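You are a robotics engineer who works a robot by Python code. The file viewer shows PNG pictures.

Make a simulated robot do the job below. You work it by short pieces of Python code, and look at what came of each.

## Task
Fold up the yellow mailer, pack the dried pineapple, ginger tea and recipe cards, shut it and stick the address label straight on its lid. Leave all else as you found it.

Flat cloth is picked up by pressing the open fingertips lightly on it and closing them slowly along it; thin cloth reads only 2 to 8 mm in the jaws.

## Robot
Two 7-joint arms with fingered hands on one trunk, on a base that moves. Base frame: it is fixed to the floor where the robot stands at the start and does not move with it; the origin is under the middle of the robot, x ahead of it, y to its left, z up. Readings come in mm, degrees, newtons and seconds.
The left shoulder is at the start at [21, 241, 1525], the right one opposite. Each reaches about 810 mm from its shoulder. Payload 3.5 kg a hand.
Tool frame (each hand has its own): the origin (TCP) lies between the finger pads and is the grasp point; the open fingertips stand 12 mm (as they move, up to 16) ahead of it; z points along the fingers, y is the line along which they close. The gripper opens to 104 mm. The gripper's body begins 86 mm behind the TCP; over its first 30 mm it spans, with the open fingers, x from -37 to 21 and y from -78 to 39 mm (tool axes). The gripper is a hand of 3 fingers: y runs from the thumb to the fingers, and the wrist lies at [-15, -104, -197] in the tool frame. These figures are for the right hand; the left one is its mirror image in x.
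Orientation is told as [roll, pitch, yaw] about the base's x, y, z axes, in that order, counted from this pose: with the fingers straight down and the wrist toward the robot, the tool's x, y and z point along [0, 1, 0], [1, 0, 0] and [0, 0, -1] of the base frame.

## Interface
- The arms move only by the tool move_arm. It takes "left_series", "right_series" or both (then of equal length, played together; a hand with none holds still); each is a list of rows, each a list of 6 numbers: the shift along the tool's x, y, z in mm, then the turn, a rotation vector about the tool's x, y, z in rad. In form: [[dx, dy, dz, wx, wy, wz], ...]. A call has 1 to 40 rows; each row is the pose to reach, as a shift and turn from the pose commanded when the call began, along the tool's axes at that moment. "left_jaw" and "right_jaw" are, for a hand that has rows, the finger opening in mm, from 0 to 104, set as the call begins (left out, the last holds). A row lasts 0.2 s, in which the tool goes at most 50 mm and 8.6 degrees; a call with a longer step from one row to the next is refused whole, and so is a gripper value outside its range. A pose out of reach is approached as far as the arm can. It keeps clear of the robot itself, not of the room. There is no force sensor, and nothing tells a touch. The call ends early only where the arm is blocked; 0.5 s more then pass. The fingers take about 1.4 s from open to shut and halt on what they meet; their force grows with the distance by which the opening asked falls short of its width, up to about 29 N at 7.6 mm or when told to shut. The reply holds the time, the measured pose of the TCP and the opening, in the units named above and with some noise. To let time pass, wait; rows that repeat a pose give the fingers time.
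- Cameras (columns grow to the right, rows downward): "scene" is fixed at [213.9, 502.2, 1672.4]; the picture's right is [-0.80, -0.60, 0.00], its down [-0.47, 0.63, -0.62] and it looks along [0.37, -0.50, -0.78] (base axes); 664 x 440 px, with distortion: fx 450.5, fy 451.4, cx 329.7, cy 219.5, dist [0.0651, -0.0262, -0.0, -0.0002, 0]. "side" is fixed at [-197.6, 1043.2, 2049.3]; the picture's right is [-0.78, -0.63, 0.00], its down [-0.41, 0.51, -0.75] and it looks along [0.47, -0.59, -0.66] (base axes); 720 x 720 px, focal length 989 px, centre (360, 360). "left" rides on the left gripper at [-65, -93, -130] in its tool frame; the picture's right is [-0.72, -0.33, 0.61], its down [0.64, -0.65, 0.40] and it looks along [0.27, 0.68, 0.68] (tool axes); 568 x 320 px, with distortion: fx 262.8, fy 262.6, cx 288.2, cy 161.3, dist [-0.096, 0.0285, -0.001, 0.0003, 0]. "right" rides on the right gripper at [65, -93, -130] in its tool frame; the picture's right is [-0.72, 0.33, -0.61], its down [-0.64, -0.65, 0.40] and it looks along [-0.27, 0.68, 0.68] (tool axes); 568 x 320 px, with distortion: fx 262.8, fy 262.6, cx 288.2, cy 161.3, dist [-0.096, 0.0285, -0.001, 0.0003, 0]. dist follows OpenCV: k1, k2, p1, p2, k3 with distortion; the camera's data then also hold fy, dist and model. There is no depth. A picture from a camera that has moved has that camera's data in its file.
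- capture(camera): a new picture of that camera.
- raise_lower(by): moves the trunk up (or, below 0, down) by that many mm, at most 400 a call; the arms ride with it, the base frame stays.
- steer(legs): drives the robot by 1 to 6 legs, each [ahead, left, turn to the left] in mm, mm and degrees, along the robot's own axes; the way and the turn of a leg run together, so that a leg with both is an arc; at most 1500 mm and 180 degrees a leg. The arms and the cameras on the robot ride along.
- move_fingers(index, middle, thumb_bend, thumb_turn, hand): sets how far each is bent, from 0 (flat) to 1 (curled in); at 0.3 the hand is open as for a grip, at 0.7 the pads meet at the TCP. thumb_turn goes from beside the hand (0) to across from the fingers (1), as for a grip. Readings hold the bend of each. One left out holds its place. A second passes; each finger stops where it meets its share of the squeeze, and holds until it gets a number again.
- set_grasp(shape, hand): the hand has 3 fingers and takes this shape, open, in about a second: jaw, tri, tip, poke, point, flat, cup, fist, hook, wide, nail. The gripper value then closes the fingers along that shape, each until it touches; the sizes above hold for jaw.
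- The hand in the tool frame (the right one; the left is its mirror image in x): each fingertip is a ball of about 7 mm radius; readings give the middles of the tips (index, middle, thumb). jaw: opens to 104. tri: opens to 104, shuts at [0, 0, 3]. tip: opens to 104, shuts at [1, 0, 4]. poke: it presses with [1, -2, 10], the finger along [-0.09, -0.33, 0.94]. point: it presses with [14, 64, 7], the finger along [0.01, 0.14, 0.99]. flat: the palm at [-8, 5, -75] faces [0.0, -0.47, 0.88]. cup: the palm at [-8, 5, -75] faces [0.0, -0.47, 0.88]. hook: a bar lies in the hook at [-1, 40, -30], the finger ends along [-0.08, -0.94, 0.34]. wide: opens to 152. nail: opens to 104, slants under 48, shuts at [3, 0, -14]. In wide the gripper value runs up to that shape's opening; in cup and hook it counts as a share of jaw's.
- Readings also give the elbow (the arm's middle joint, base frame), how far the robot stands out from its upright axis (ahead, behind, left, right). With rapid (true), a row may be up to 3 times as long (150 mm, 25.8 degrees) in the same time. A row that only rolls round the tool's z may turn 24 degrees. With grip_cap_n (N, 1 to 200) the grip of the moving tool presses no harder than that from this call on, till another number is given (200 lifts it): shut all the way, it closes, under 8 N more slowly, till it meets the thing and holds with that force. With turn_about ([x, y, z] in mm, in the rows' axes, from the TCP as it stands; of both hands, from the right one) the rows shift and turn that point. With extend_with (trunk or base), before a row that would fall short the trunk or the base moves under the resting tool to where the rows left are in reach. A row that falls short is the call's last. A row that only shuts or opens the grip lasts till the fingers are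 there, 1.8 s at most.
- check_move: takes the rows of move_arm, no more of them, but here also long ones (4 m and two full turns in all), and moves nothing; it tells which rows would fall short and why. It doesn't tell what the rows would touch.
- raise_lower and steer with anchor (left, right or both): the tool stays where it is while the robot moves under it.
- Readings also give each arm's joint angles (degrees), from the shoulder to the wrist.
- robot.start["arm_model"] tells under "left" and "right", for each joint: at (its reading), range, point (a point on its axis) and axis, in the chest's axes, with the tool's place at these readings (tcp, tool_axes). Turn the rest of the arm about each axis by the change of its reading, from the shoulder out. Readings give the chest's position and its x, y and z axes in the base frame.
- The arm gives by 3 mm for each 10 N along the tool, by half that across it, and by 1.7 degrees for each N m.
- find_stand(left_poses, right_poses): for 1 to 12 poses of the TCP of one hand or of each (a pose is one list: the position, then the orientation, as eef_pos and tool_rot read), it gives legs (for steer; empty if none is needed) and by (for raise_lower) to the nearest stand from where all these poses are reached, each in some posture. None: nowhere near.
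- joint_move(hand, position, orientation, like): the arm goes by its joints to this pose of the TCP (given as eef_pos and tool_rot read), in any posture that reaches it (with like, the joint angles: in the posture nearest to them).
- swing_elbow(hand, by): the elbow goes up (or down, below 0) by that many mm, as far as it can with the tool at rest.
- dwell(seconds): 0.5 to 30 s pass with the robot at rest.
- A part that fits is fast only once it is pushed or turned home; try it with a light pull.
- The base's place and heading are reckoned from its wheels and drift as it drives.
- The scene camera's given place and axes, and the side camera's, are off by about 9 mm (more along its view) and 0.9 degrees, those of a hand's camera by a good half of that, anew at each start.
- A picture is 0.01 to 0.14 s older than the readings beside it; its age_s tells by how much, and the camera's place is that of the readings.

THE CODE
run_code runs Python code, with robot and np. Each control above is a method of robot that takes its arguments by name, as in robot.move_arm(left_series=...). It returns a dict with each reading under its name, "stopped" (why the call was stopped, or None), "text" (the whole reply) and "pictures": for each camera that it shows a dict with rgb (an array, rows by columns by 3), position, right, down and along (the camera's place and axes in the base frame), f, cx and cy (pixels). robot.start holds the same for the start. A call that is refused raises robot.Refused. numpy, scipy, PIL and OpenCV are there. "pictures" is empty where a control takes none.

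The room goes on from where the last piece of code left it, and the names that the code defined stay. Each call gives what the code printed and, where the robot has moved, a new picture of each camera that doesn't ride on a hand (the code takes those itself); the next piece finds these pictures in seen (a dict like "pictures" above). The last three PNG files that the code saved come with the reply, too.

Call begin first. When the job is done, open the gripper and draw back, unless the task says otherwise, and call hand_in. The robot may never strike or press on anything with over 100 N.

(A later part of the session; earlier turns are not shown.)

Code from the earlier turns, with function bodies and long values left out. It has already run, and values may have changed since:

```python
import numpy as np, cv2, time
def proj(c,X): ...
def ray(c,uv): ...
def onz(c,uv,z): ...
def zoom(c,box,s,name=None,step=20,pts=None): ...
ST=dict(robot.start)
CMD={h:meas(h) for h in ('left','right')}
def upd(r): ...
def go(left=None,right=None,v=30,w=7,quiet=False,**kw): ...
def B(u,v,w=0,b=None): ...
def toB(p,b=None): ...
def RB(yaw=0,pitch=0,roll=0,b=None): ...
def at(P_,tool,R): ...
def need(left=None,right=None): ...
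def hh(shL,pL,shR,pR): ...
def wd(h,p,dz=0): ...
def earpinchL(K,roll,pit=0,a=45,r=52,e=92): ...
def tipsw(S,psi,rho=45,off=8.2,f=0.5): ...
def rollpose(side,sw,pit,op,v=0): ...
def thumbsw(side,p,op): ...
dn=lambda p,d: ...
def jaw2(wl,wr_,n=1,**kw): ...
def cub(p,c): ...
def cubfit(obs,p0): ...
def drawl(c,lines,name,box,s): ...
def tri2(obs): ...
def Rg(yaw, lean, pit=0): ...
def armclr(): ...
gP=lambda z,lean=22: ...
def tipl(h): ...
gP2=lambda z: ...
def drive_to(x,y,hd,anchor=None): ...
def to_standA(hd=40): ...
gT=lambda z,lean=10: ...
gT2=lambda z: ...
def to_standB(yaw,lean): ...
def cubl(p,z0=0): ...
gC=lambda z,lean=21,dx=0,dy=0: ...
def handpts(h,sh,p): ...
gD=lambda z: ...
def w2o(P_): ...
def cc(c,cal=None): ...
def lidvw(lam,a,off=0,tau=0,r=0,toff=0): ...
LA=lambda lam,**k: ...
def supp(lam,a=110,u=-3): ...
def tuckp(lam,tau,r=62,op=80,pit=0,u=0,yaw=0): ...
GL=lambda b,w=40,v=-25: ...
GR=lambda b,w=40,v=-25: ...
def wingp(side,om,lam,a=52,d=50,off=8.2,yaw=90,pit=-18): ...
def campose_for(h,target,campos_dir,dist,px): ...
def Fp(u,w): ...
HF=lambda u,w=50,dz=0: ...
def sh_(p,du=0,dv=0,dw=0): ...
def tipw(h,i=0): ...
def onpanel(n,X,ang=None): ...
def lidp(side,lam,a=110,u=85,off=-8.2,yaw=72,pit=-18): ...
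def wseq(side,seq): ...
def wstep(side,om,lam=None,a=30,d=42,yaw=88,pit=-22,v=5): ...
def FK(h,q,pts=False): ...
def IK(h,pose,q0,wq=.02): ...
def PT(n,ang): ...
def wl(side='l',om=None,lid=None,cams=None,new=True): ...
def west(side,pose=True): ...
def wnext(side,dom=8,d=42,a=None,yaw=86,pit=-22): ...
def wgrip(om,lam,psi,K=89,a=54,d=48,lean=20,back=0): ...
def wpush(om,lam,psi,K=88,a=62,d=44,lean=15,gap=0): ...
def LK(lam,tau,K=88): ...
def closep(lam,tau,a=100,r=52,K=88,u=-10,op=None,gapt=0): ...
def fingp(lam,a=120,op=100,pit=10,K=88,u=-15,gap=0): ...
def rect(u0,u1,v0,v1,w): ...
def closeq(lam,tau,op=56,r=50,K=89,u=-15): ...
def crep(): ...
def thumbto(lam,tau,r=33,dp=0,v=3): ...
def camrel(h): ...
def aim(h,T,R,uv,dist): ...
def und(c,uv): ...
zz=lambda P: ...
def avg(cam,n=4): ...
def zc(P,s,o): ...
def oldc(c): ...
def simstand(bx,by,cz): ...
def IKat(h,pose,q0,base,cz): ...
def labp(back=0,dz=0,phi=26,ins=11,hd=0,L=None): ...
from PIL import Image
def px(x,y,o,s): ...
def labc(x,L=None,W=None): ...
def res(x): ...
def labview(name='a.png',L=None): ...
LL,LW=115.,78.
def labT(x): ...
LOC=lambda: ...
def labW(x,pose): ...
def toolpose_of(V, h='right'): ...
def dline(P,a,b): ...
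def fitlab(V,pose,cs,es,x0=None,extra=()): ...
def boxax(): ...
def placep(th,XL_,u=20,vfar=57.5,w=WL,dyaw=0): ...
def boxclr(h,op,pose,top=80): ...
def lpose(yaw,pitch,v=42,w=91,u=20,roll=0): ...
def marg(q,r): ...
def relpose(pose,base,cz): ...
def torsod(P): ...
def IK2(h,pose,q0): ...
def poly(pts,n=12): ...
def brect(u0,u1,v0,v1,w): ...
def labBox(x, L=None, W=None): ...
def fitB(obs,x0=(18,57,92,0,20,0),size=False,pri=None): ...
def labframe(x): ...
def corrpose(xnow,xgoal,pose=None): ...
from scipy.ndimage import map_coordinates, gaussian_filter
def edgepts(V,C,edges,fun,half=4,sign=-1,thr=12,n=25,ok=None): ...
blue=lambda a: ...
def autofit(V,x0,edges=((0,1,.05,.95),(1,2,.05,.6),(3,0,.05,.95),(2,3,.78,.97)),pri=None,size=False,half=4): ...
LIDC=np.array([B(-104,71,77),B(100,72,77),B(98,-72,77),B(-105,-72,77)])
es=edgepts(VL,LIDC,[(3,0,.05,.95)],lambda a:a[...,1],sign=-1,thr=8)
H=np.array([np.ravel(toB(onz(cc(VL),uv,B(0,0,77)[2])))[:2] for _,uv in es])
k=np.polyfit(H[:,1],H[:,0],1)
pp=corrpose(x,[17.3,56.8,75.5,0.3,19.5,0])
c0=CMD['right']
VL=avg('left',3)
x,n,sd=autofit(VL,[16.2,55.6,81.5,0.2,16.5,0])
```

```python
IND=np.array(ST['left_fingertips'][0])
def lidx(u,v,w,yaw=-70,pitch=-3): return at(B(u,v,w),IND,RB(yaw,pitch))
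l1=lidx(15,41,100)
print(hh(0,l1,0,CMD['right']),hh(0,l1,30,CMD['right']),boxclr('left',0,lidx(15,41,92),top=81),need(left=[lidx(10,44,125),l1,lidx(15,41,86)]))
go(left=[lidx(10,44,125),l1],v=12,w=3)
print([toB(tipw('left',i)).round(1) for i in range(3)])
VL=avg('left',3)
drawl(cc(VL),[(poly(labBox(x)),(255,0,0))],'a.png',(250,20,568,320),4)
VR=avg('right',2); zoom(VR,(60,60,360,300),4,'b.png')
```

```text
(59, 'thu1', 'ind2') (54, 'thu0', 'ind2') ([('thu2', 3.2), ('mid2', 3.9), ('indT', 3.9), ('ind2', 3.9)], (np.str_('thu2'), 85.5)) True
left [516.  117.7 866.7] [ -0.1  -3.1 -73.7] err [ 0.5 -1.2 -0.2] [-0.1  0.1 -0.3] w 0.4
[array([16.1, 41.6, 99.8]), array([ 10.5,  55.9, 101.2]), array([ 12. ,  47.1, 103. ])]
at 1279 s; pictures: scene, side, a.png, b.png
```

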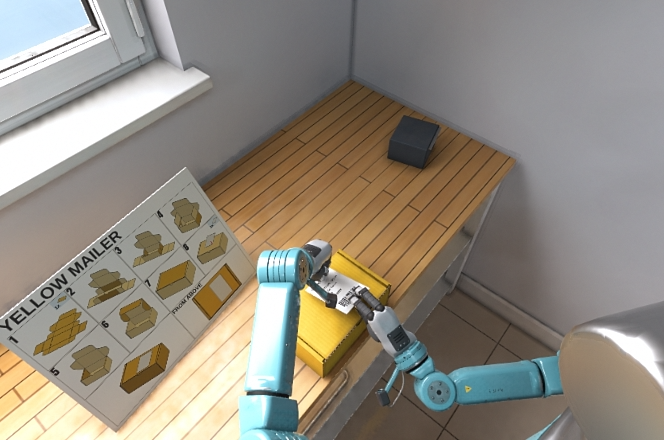

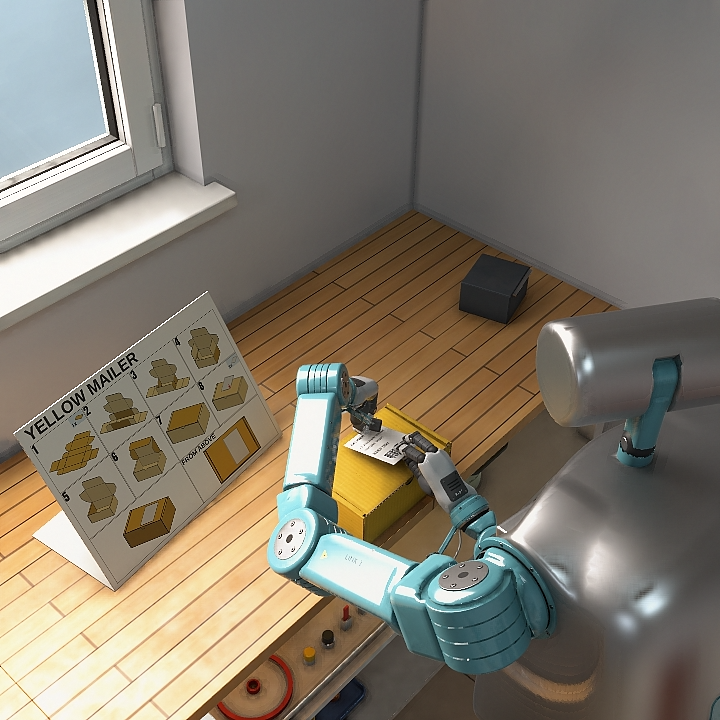

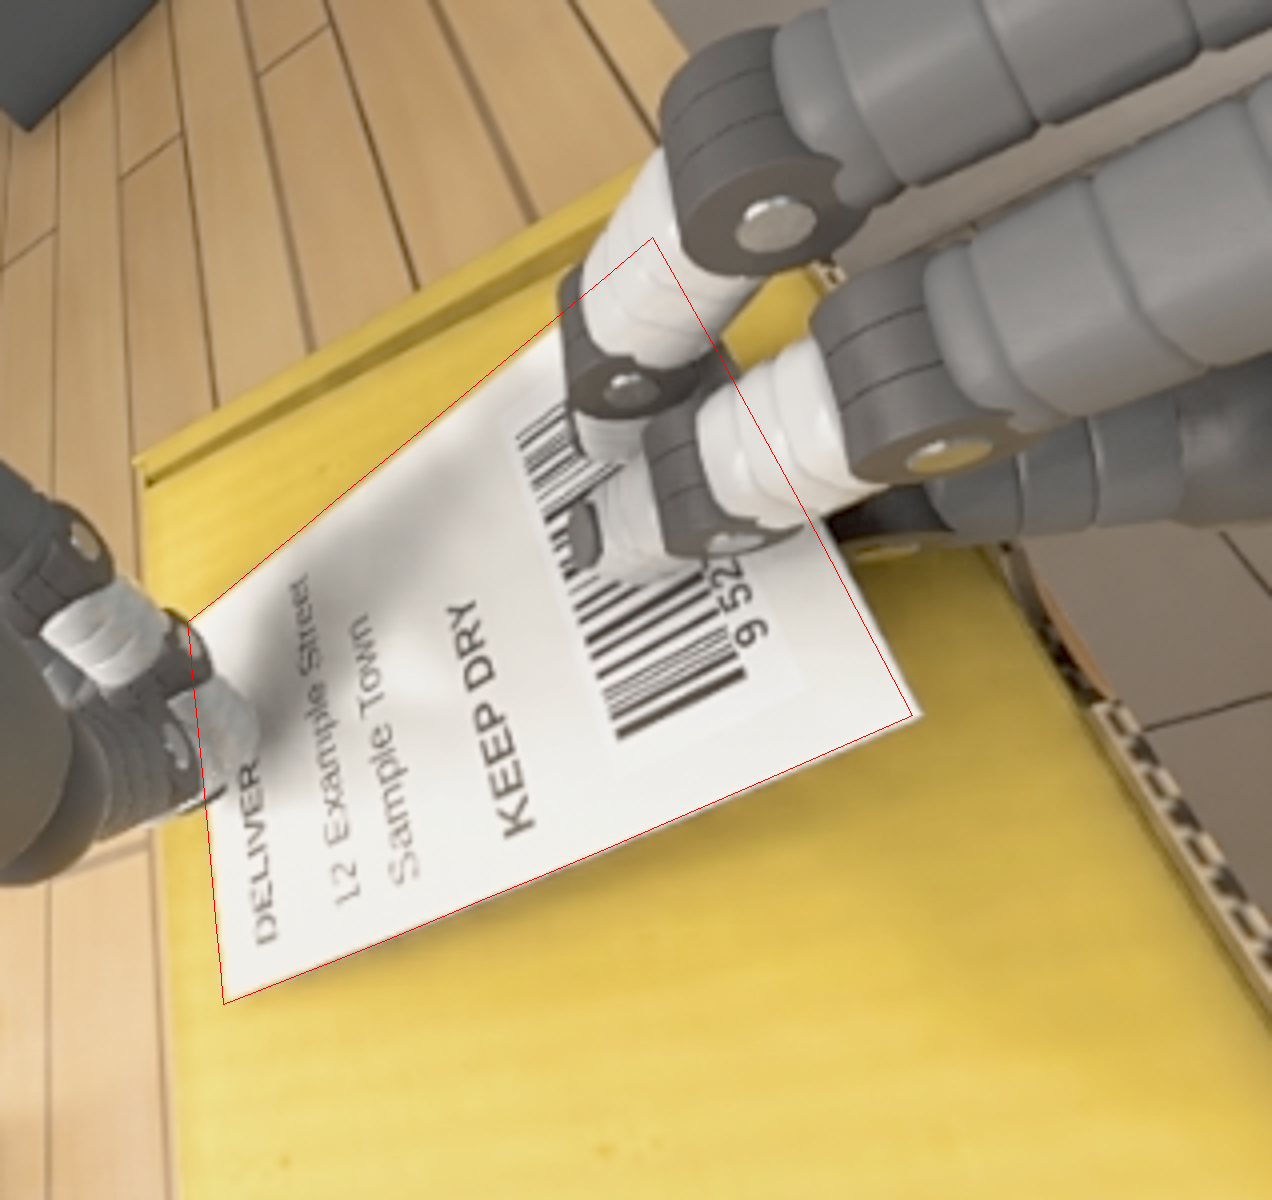

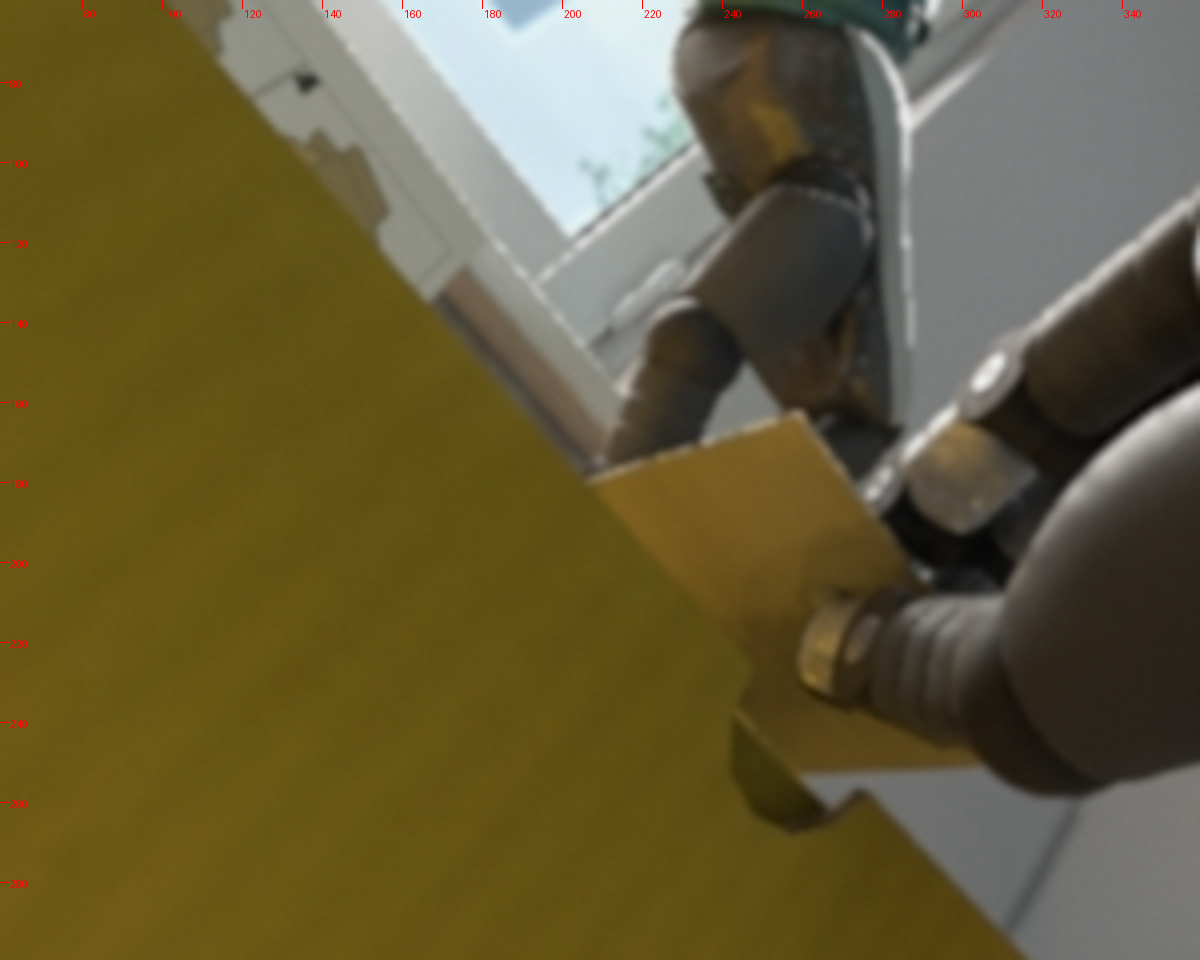

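```python
EDG=((0,1,.03,.35),(1,2,.15,.6),(3,0,.05,.95),(2,3,.75,.97))
def labmeas(x0,edges=EDG,n=2,name=None,half=4):
    V=avg('left',n)
    x,k,sd=autofit(V,x0,edges=edges,half=half)
    c=cc(V)
    LIDC=np.array([B(-104,68,81),B(97,69,81),B(96,-72,78),B(-105,-72,78)])
    out=''
    try:
        es=edgepts(V,LIDC,[(0,1,.15,.45),(0,1,.85,.97)],lambda a:a[...,2]-0.8*a[...,1],sign=1,thr=4,n=15,half=5)
        H=np.array([np.ravel(toB(onz(c,uv,B(0,0,81)[2])))[:2] for _,uv in es])
        kk=np.polyfit(H[:,0],H[:,1],1); out='hinge a=%.2f v=%.1f sd %.2f'%(np.degrees(kk[0]),kk[1],np.std(H[:,1]-np.polyval(kk,H[:,0])))
    except Exception as e: out=str(e)
    print('label',x.round(2).tolist(),k,round(sd,2),out)
    if name: drawl(c,[(poly(labBox(x)),(255,0,0))],name,(250,20,568,320),4)
    return x
x=labmeas(x)
go(right=[sh_(CMD['right'],-1.3,0,0)],v=1,quiet=True)
x=labmeas(x)
for w in (96,94,92):
    go(left=[lidx(15,41,w)],v=2,quiet=True)
    print(w,toB(tipw('left',0)).round(1),ST['left_fingertips'])
    x=labmeas(x,name='a.png')
```

```text
label [15.44, 55.31, 82.27, 0.82, 15.65, 1.46] 100 0.11 hinge a=0.22 v=67.6 sd 0.12
label [19.04, 54.82, 83.07, -2.29, 16.28, 2.57] 100 0.1 hinge a=0.23 v=67.6 sd 0.21
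96 [16.6 41.4 96.1] [[-5.2, 4.0, 3.8], [10.2, 3.6, 2.4], [1.4, 2.2, 0.5]]
label [17.34, 55.23, 83.15, -1.81, 16.69, -0.34] 100 0.09 hinge a=0.21 v=68.4 sd 0.30
94 [16.9 40.5 94.6] [[-5.2, 4.0, 3.8], [10.2, 3.6, 2.4], [1.4, 2.2, 0.5]]
label [15.11, 54.5, 80.27, -0.02, 16.9, 0.75] 100 0.1 hinge a=0.30 v=66.6 sd 0.44
92 [17.8 39.1 94.1] [[-6.8, 4.2, 4.1], [10.2, 3.6, 2.4], [1.4, 2.2, 0.5]]
label [15.04, 54.56, 80.33, 0.16, 16.78, 0.74] 100 0.11 hinge a=0.25 v=66.8 sd 0.41
at 1293 s; pictures: scene, side, a.png
```

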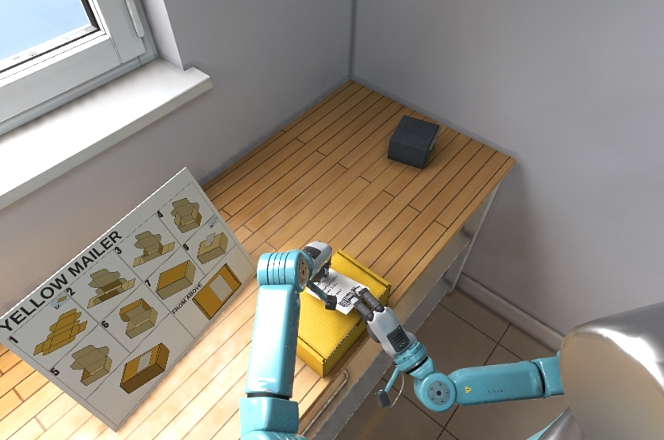

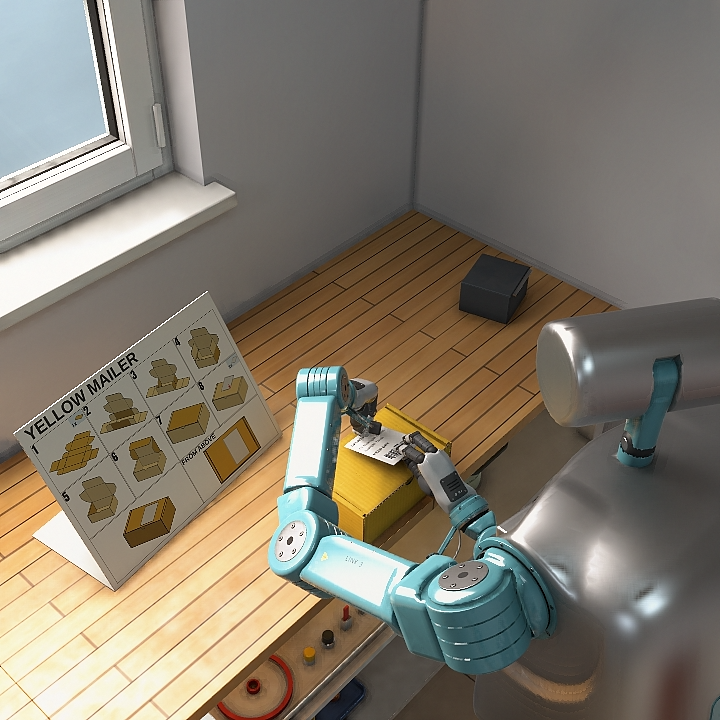

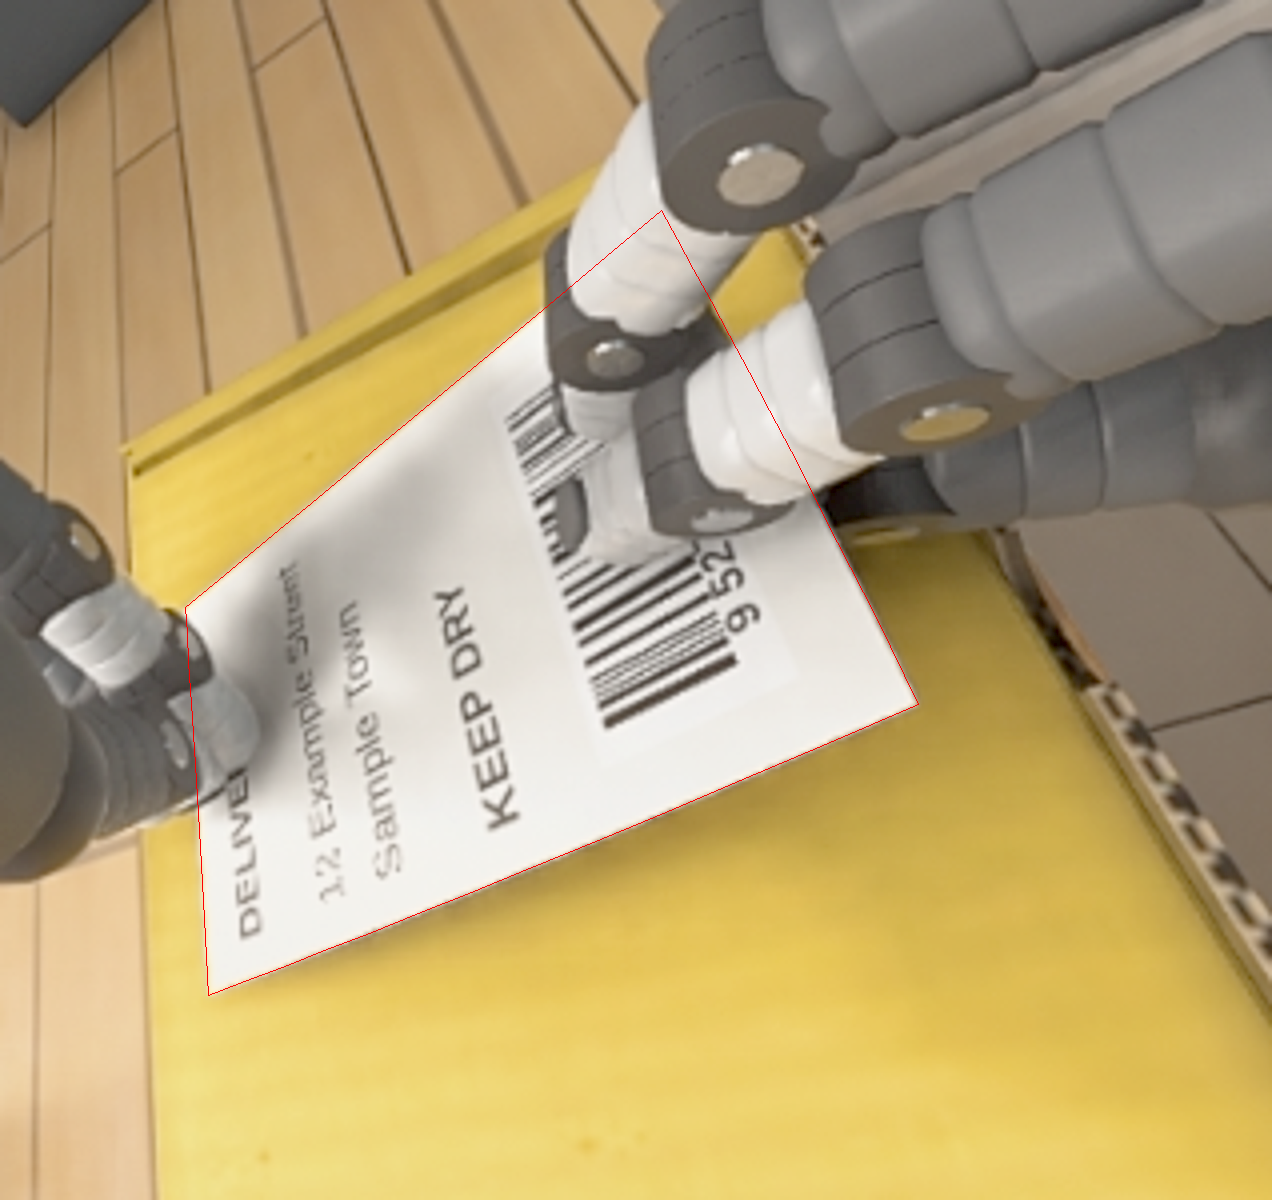

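```python
go(left=[lidx(15,41,91)],v=2,quiet=True)
r=robot.move_fingers(index=0.52,middle=0.52,hand='right'); upd(r)
print(r['stopped'],ST['right_bend'],ST['right_fingertips'],toB(tipw('left',0)).round(1))
x=labmeas(x,name='a.png')
print([toB(tipw('right',i)).round(1) for i in range(3)])
```

```text
None [0.62, 0.62, 0.71, 1.0] [[5.6, 13.5, 6.5], [-10.5, 18.5, 3.9], [-0.4, -7.9, 2.4]] [13.9 39.4 95.4]
label [14.84, 53.76, 82.3, 0.2, 17.24, 1.0] 100 0.11 hinge a=0.03 v=68.1 sd 0.60
[array([ 11.9, -30.7, 122. ]), array([ 26.7, -35.3, 129.2]), array([ 17.8, -41.6, 103. ])]
at 1295 s; pictures: scene, side, a.png
```

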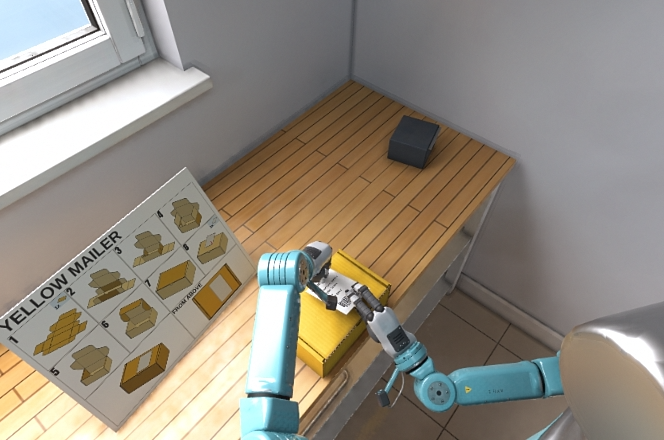

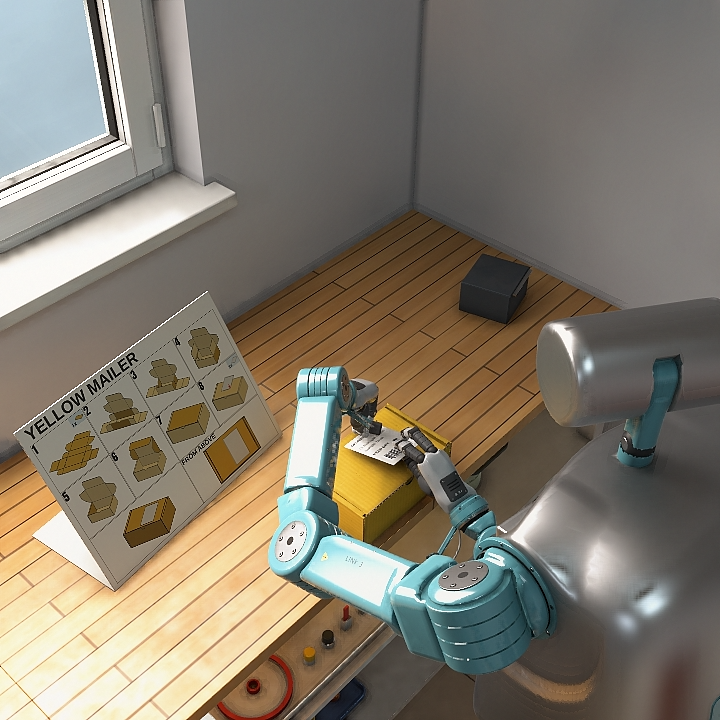

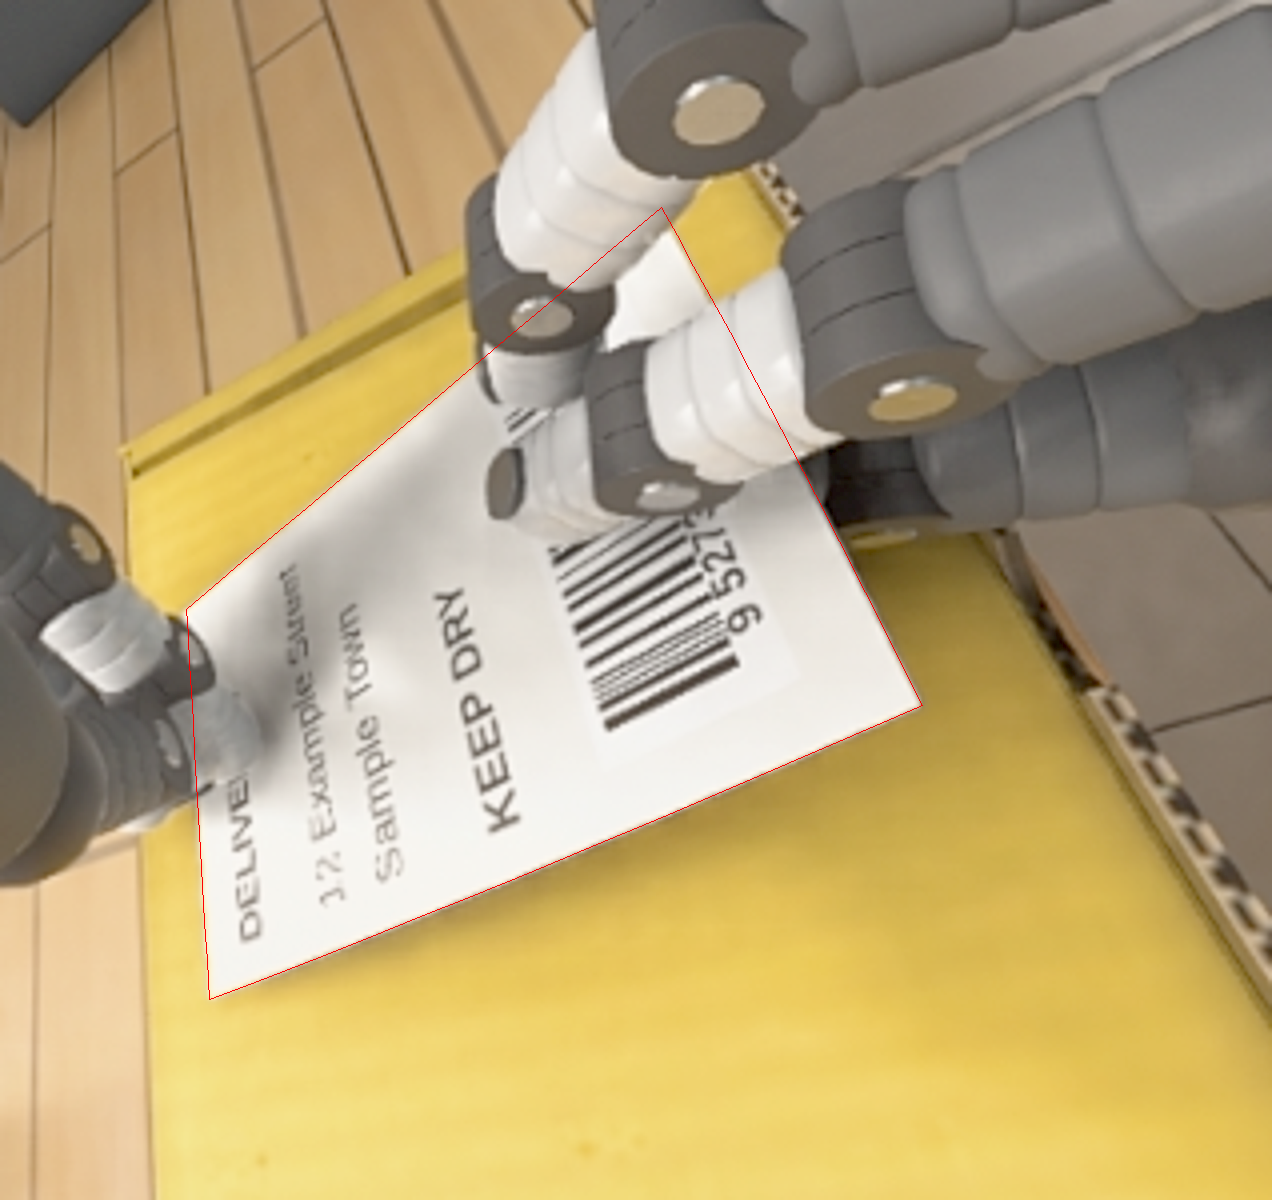

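```python
c0=CMD['right']
go(right=[sh_(c0,0,-11,0)],v=2)
print(ST['right_bend'],toB(tipw('left',0)).round(1))
x=labmeas(x,name='a.png')
print([toB(tipw('right',i)).round(1) for i in range(3)])
```

```text
right [417.3 117.2 872.7] [-23.5 -74.3   6.7] err [-1.  -2.3 -1.7] [ 0.2 -0.2 -0.2] w 23.9
[0.5, 0.53, 0.72, 1.0] [13.9 39.5 93.8]
label [14.79, 53.62, 82.18, -0.14, 14.98, 0.9] 100 0.08 hinge a=0.10 v=68.4 sd 0.77
[array([ 11. , -37.3, 135.6]), array([ 26.9, -43.2, 137.6]), array([ 18.1, -53.4, 101.2])]
at 1297 s; pictures: scene, side, a.png
```

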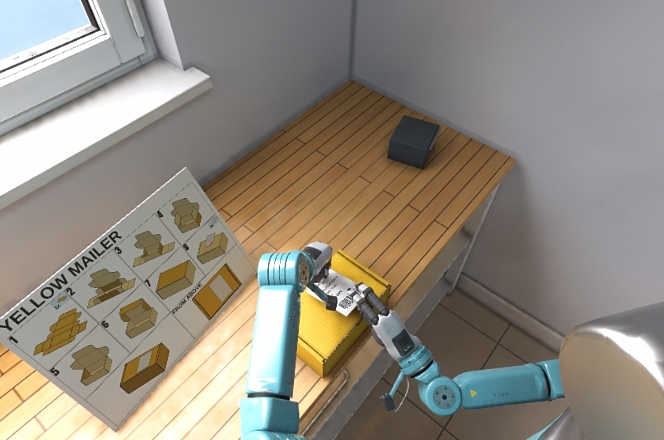

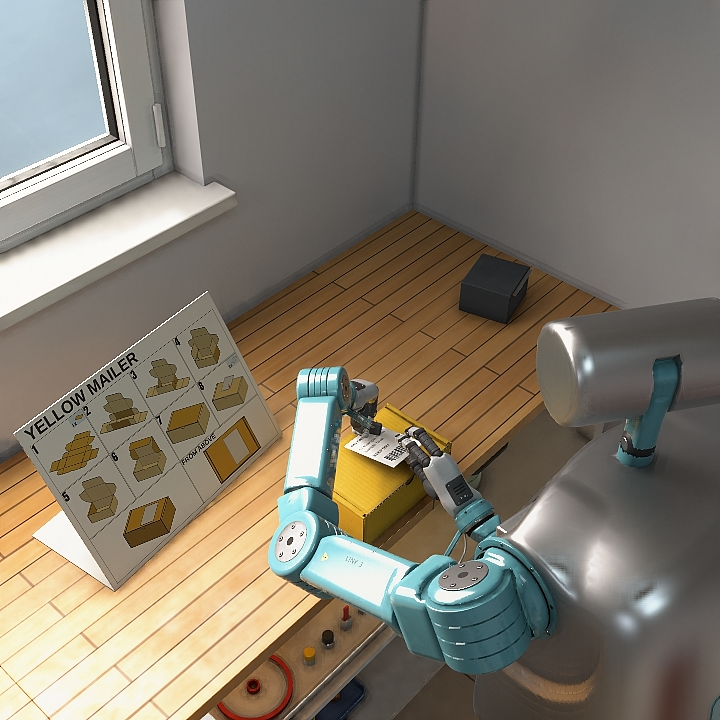

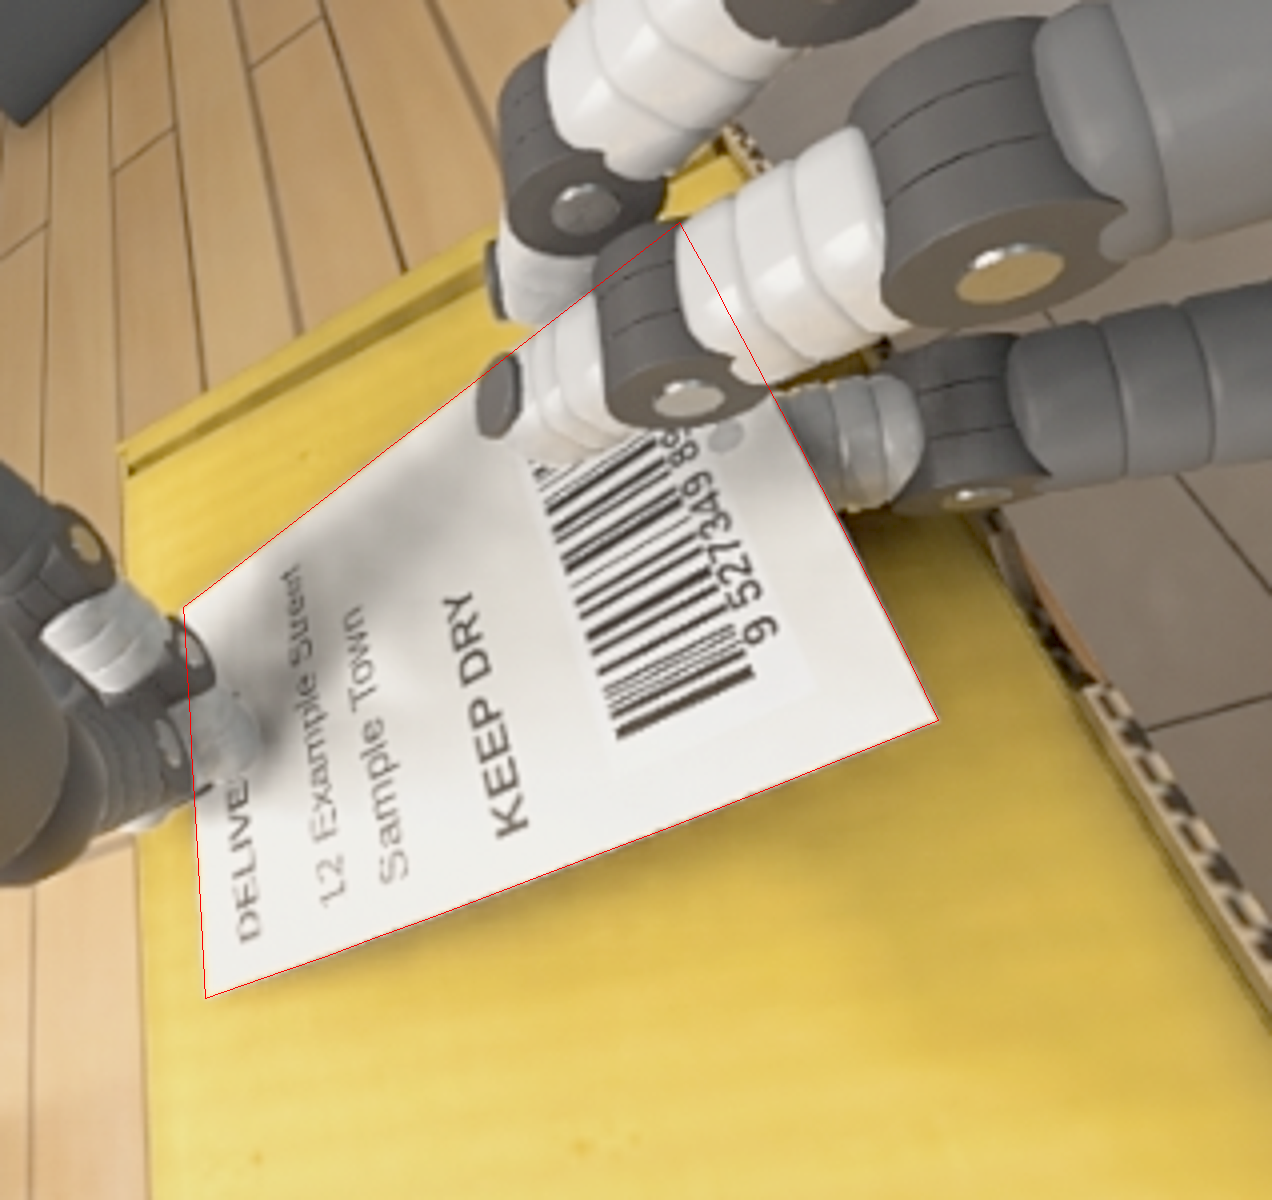

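```python
go(right=[sh_(c0,0,-22,0),sh_(c0,0,-34,0)],left=[lidx(15,41,90.3),lidx(15,41,89)],v=2)
print(toB(tipw('left',0)).round(1))
x=labmeas([x[0],x[1],x[2],x[3],-1.5,x[5]],name='a.png',edges=((0,1,.03,.35),(1,2,.15,.6),(3,0,.05,.95),(2,3,.6,.97)),half=7)
print([toB(tipw('right',i)).round(1) for i in range(3)])
```

```text
left [515.7 118.6 854.3] [  0.   -3.  -73.5] err [ 0.2 -0.3 -1.6] [-0.  -0.  -0.1] w 0.4
right [394.5 118.7 873.4] [-23.5 -74.3   6.8] err [-0.8 -2.1 -1. ] [ 0.2 -0.2 -0.1] w 27.6
[13.5 39.5 88.3]
label [13.96, 54.73, 82.96, 1.22, -2.2, 0.85] 100 0.13 hinge a=0.09 v=70.3 sd 0.68
[array([ 10.5, -61.2, 142.1]), array([ 26.6, -66.5, 139.3]), array([ 18.2, -75.2, 102.7])]
at 1300 s; pictures: scene, side, a.png
```

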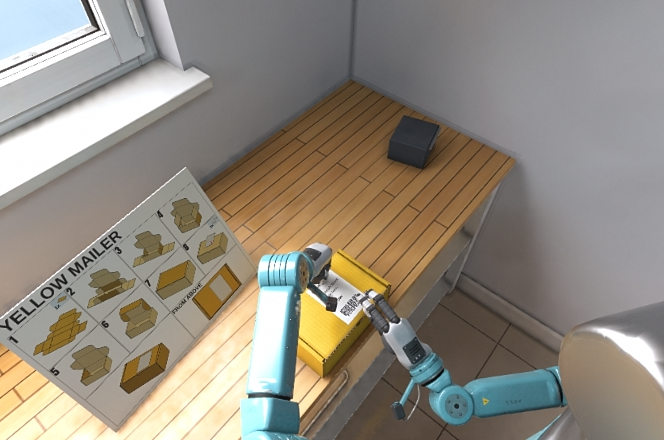

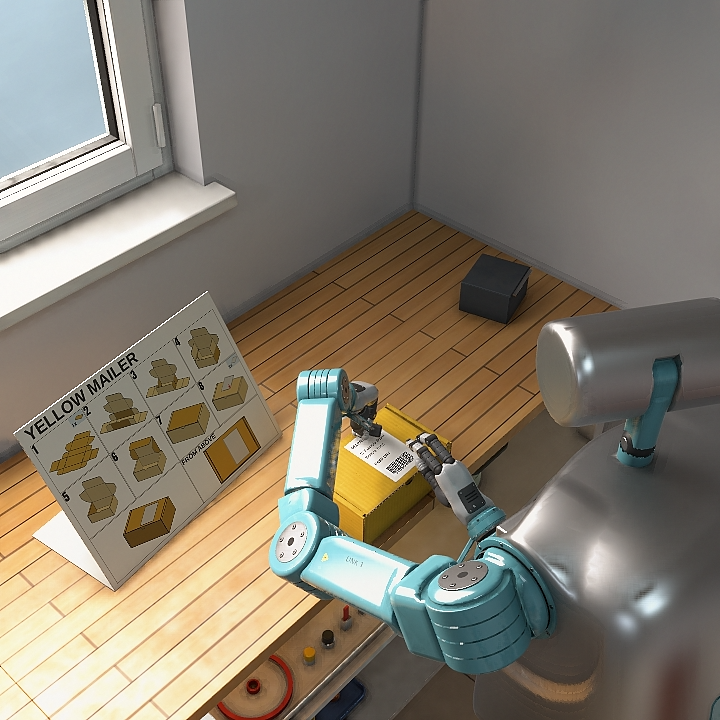

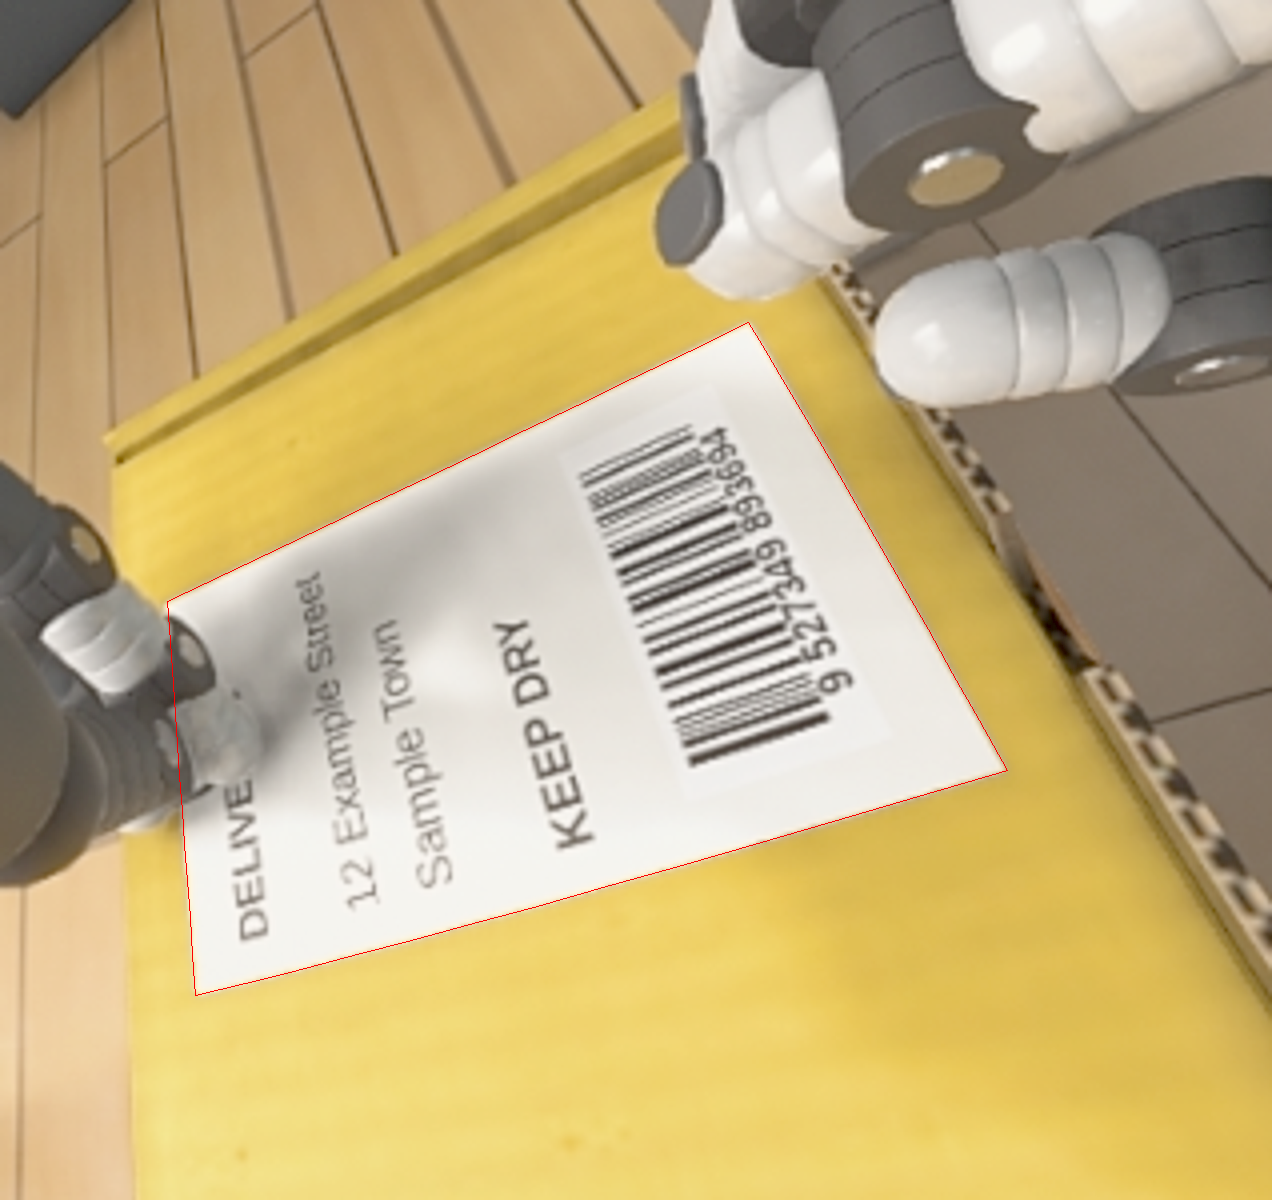

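```python
rback=sh_(c0,40,-75,70)
print(need(right=[sh_(c0,0,-55,15),rback]))
go(right=[sh_(c0,0,-55,15),rback],v=12)
lv2=sh_(lpose(-75,-10),-60,12,85)
go(left=[lidx(15,41,98)],v=3)
go(left=[lidx(10,43,125),lv2],v=15,w=4)
VL=avg('left',4)
x,n,sd=autofit(VL,[15,55,81.5,1,-2.2,0],edges=((0,1,.05,.95),(1,2,.05,.95),(3,0,.05,.95),(2,3,.05,.95)),size=False); print(x.round(2).tolist(),n,sd)
drawl(cc(VL),[(poly(labBox(x)),(255,0,0))],'a.png',(280,0,568,320),4)
```

```text
True
right [351.3  80.7 943.7] [-23.5 -74.2   6.7] err [-0.7 -2.7 -0.7] [ 0.1 -0.1 -0.2] w 27.0
left [515.8 118.1 864.2] [  0.   -3.  -73.5] err [ 0.3 -0.8 -0.7] [-0.  -0.  -0.1] w 0.4
left [524.3 169.7 942.2] [  0.   -9.7 -78.5] err [-0.9 -0.9 -0. ] [ 0.3  0.1 -0.1] w 0.4
[14.09, 54.4, 80.44, 1.24, -1.89, 0.91] 100 0.10152223917741308
at 1304 s; pictures: scene, side, a.png
```

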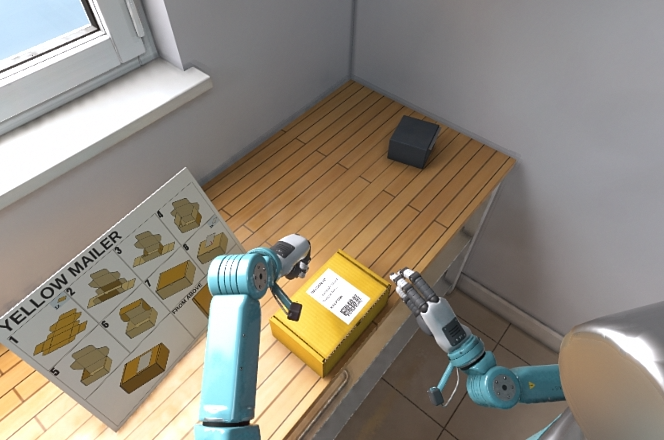

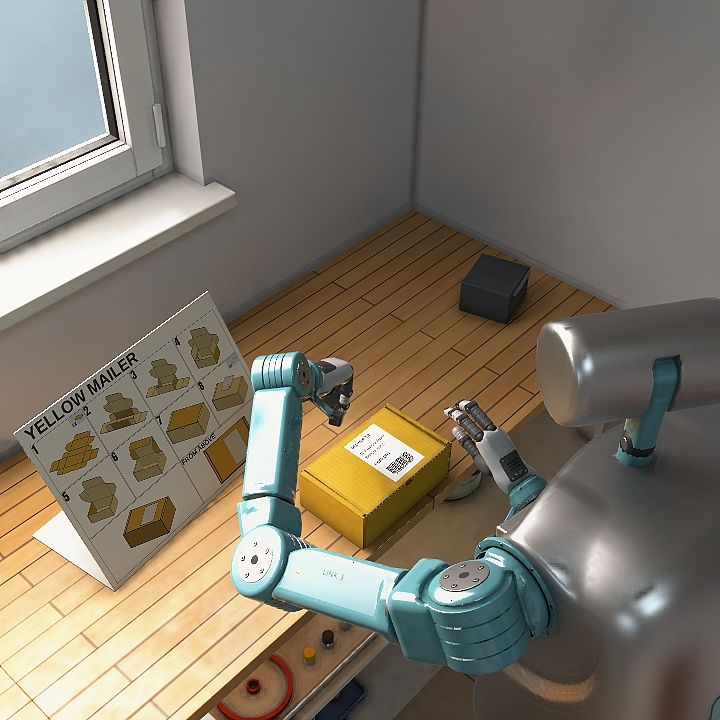

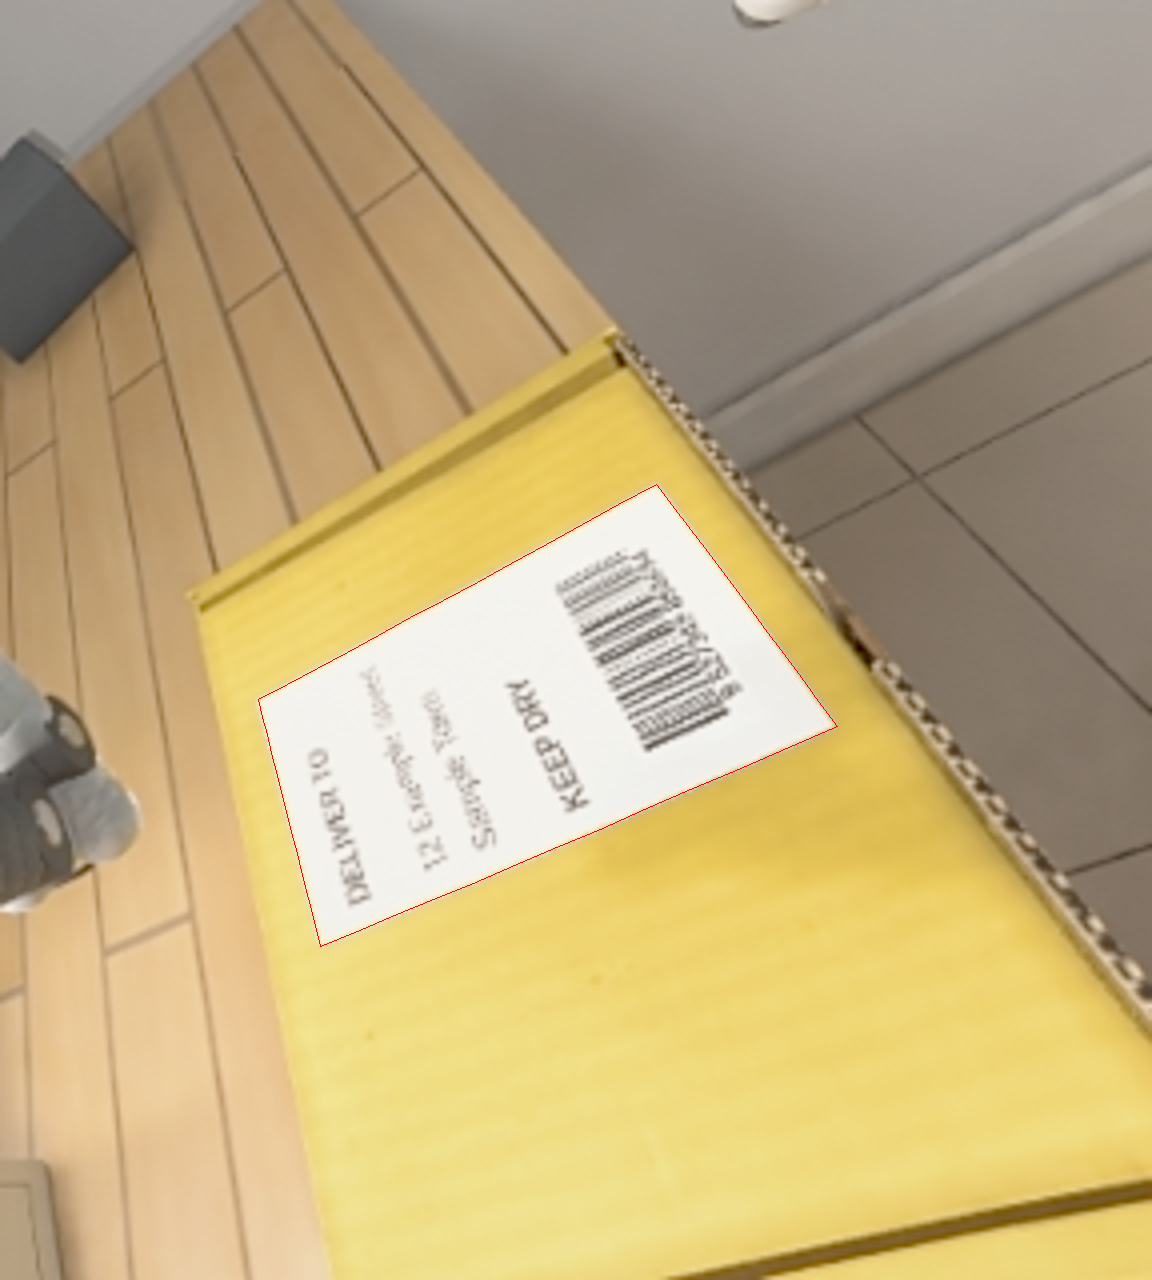

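```python
import cv2
def rectL(V,x,name='a.png',s=4,ur=(-150,120),vr=(-90,90)):
    p0,R_=labframe(x); ctr=p0-R_[:,0]*LL/2
    U,Vv=np.meshgrid(np.arange(ur[0],ur[1],1/s),np.arange(vr[1],vr[0],-1/s))
    P=ctr+U.reshape(-1,1)*(-R_[:,1])+Vv.reshape(-1,1)*R_[:,0]
    uv=proj(cc(V),P).reshape(U.shape+(2,)).astype(np.float32)
    im=cv2.remap(np.ascontiguousarray(V['rgb']).astype(np.uint8),uv[...,0],uv[...,1],cv2.INTER_CUBIC)
    if name: Image.fromarray(im).save(name)
    return im
def lidrel(V,x):
    p0,R_=labframe(x); ctr=p0-R_[:,0]*LL/2; c=cc(V)
    def W(u,v): return ctr-u*R_[:,1]+v*R_[:,0]
    def back(uv):
        d=np.ravel(ray(c,uv)); o=np.array(c['position']); t=((ctr-o)@R_[:,2])/(d@R_[:,2]); P=o+t*d-ctr
        return np.array([-P@R_[:,1],P@R_[:,0]])
    C=np.array([W(-118,72),W(81,70),W(81,-70),W(-121,-68)])
    out={}
    for nm,e,f,sg,th in (('hinge',(0,1,.1,.9),lambda a:a[...,2]-0.8*a[...,1],1,4),('right',(1,2,.15,.9),lambda a:a[...,1],-1,6),('front',(2,3,.1,.95),lambda a:a[...,1],-1,6),('left',(3,0,.1,.9),lambda a:a[...,1],-1,8)):
        es=edgepts(V,C,[e],f,sign=sg,thr=th,n=40,half=5)
        if len(es)<8: continue
        H=np.array([back(uv) for _,uv in es])
        a,b=(H[:,0],H[:,1]) if nm in('hinge','front') else (H[:,1],H[:,0])
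        keep=np.ones(len(a),bool)
        for it in range(4):
            k=np.polyfit(a[keep],b[keep],1); r_=b-np.polyval(k,a); keep=np.abs(r_)<max(0.3,1.8*np.std(r_[keep]))
        ang=np.degrees(k[0])*(1 if nm in('hinge','front') else -1)
        out[nm]=(round(float(-ang),2),round(float(k[1]),1),int(keep.sum()),round(float(np.std(r_[keep])),2))
    return out
rectL(VL,x)
print(lidrel(VL,x))
```

```text
{'hinge': (0.59, 71.0, 38, 0.12), 'right': (0.87, 82.0, 39, 0.11), 'front': (1.21, -70.9, 18, 0.16), 'left': (0.96, -120.8, 19, 0.03)}
at 1304 s; pictures: a.png
```

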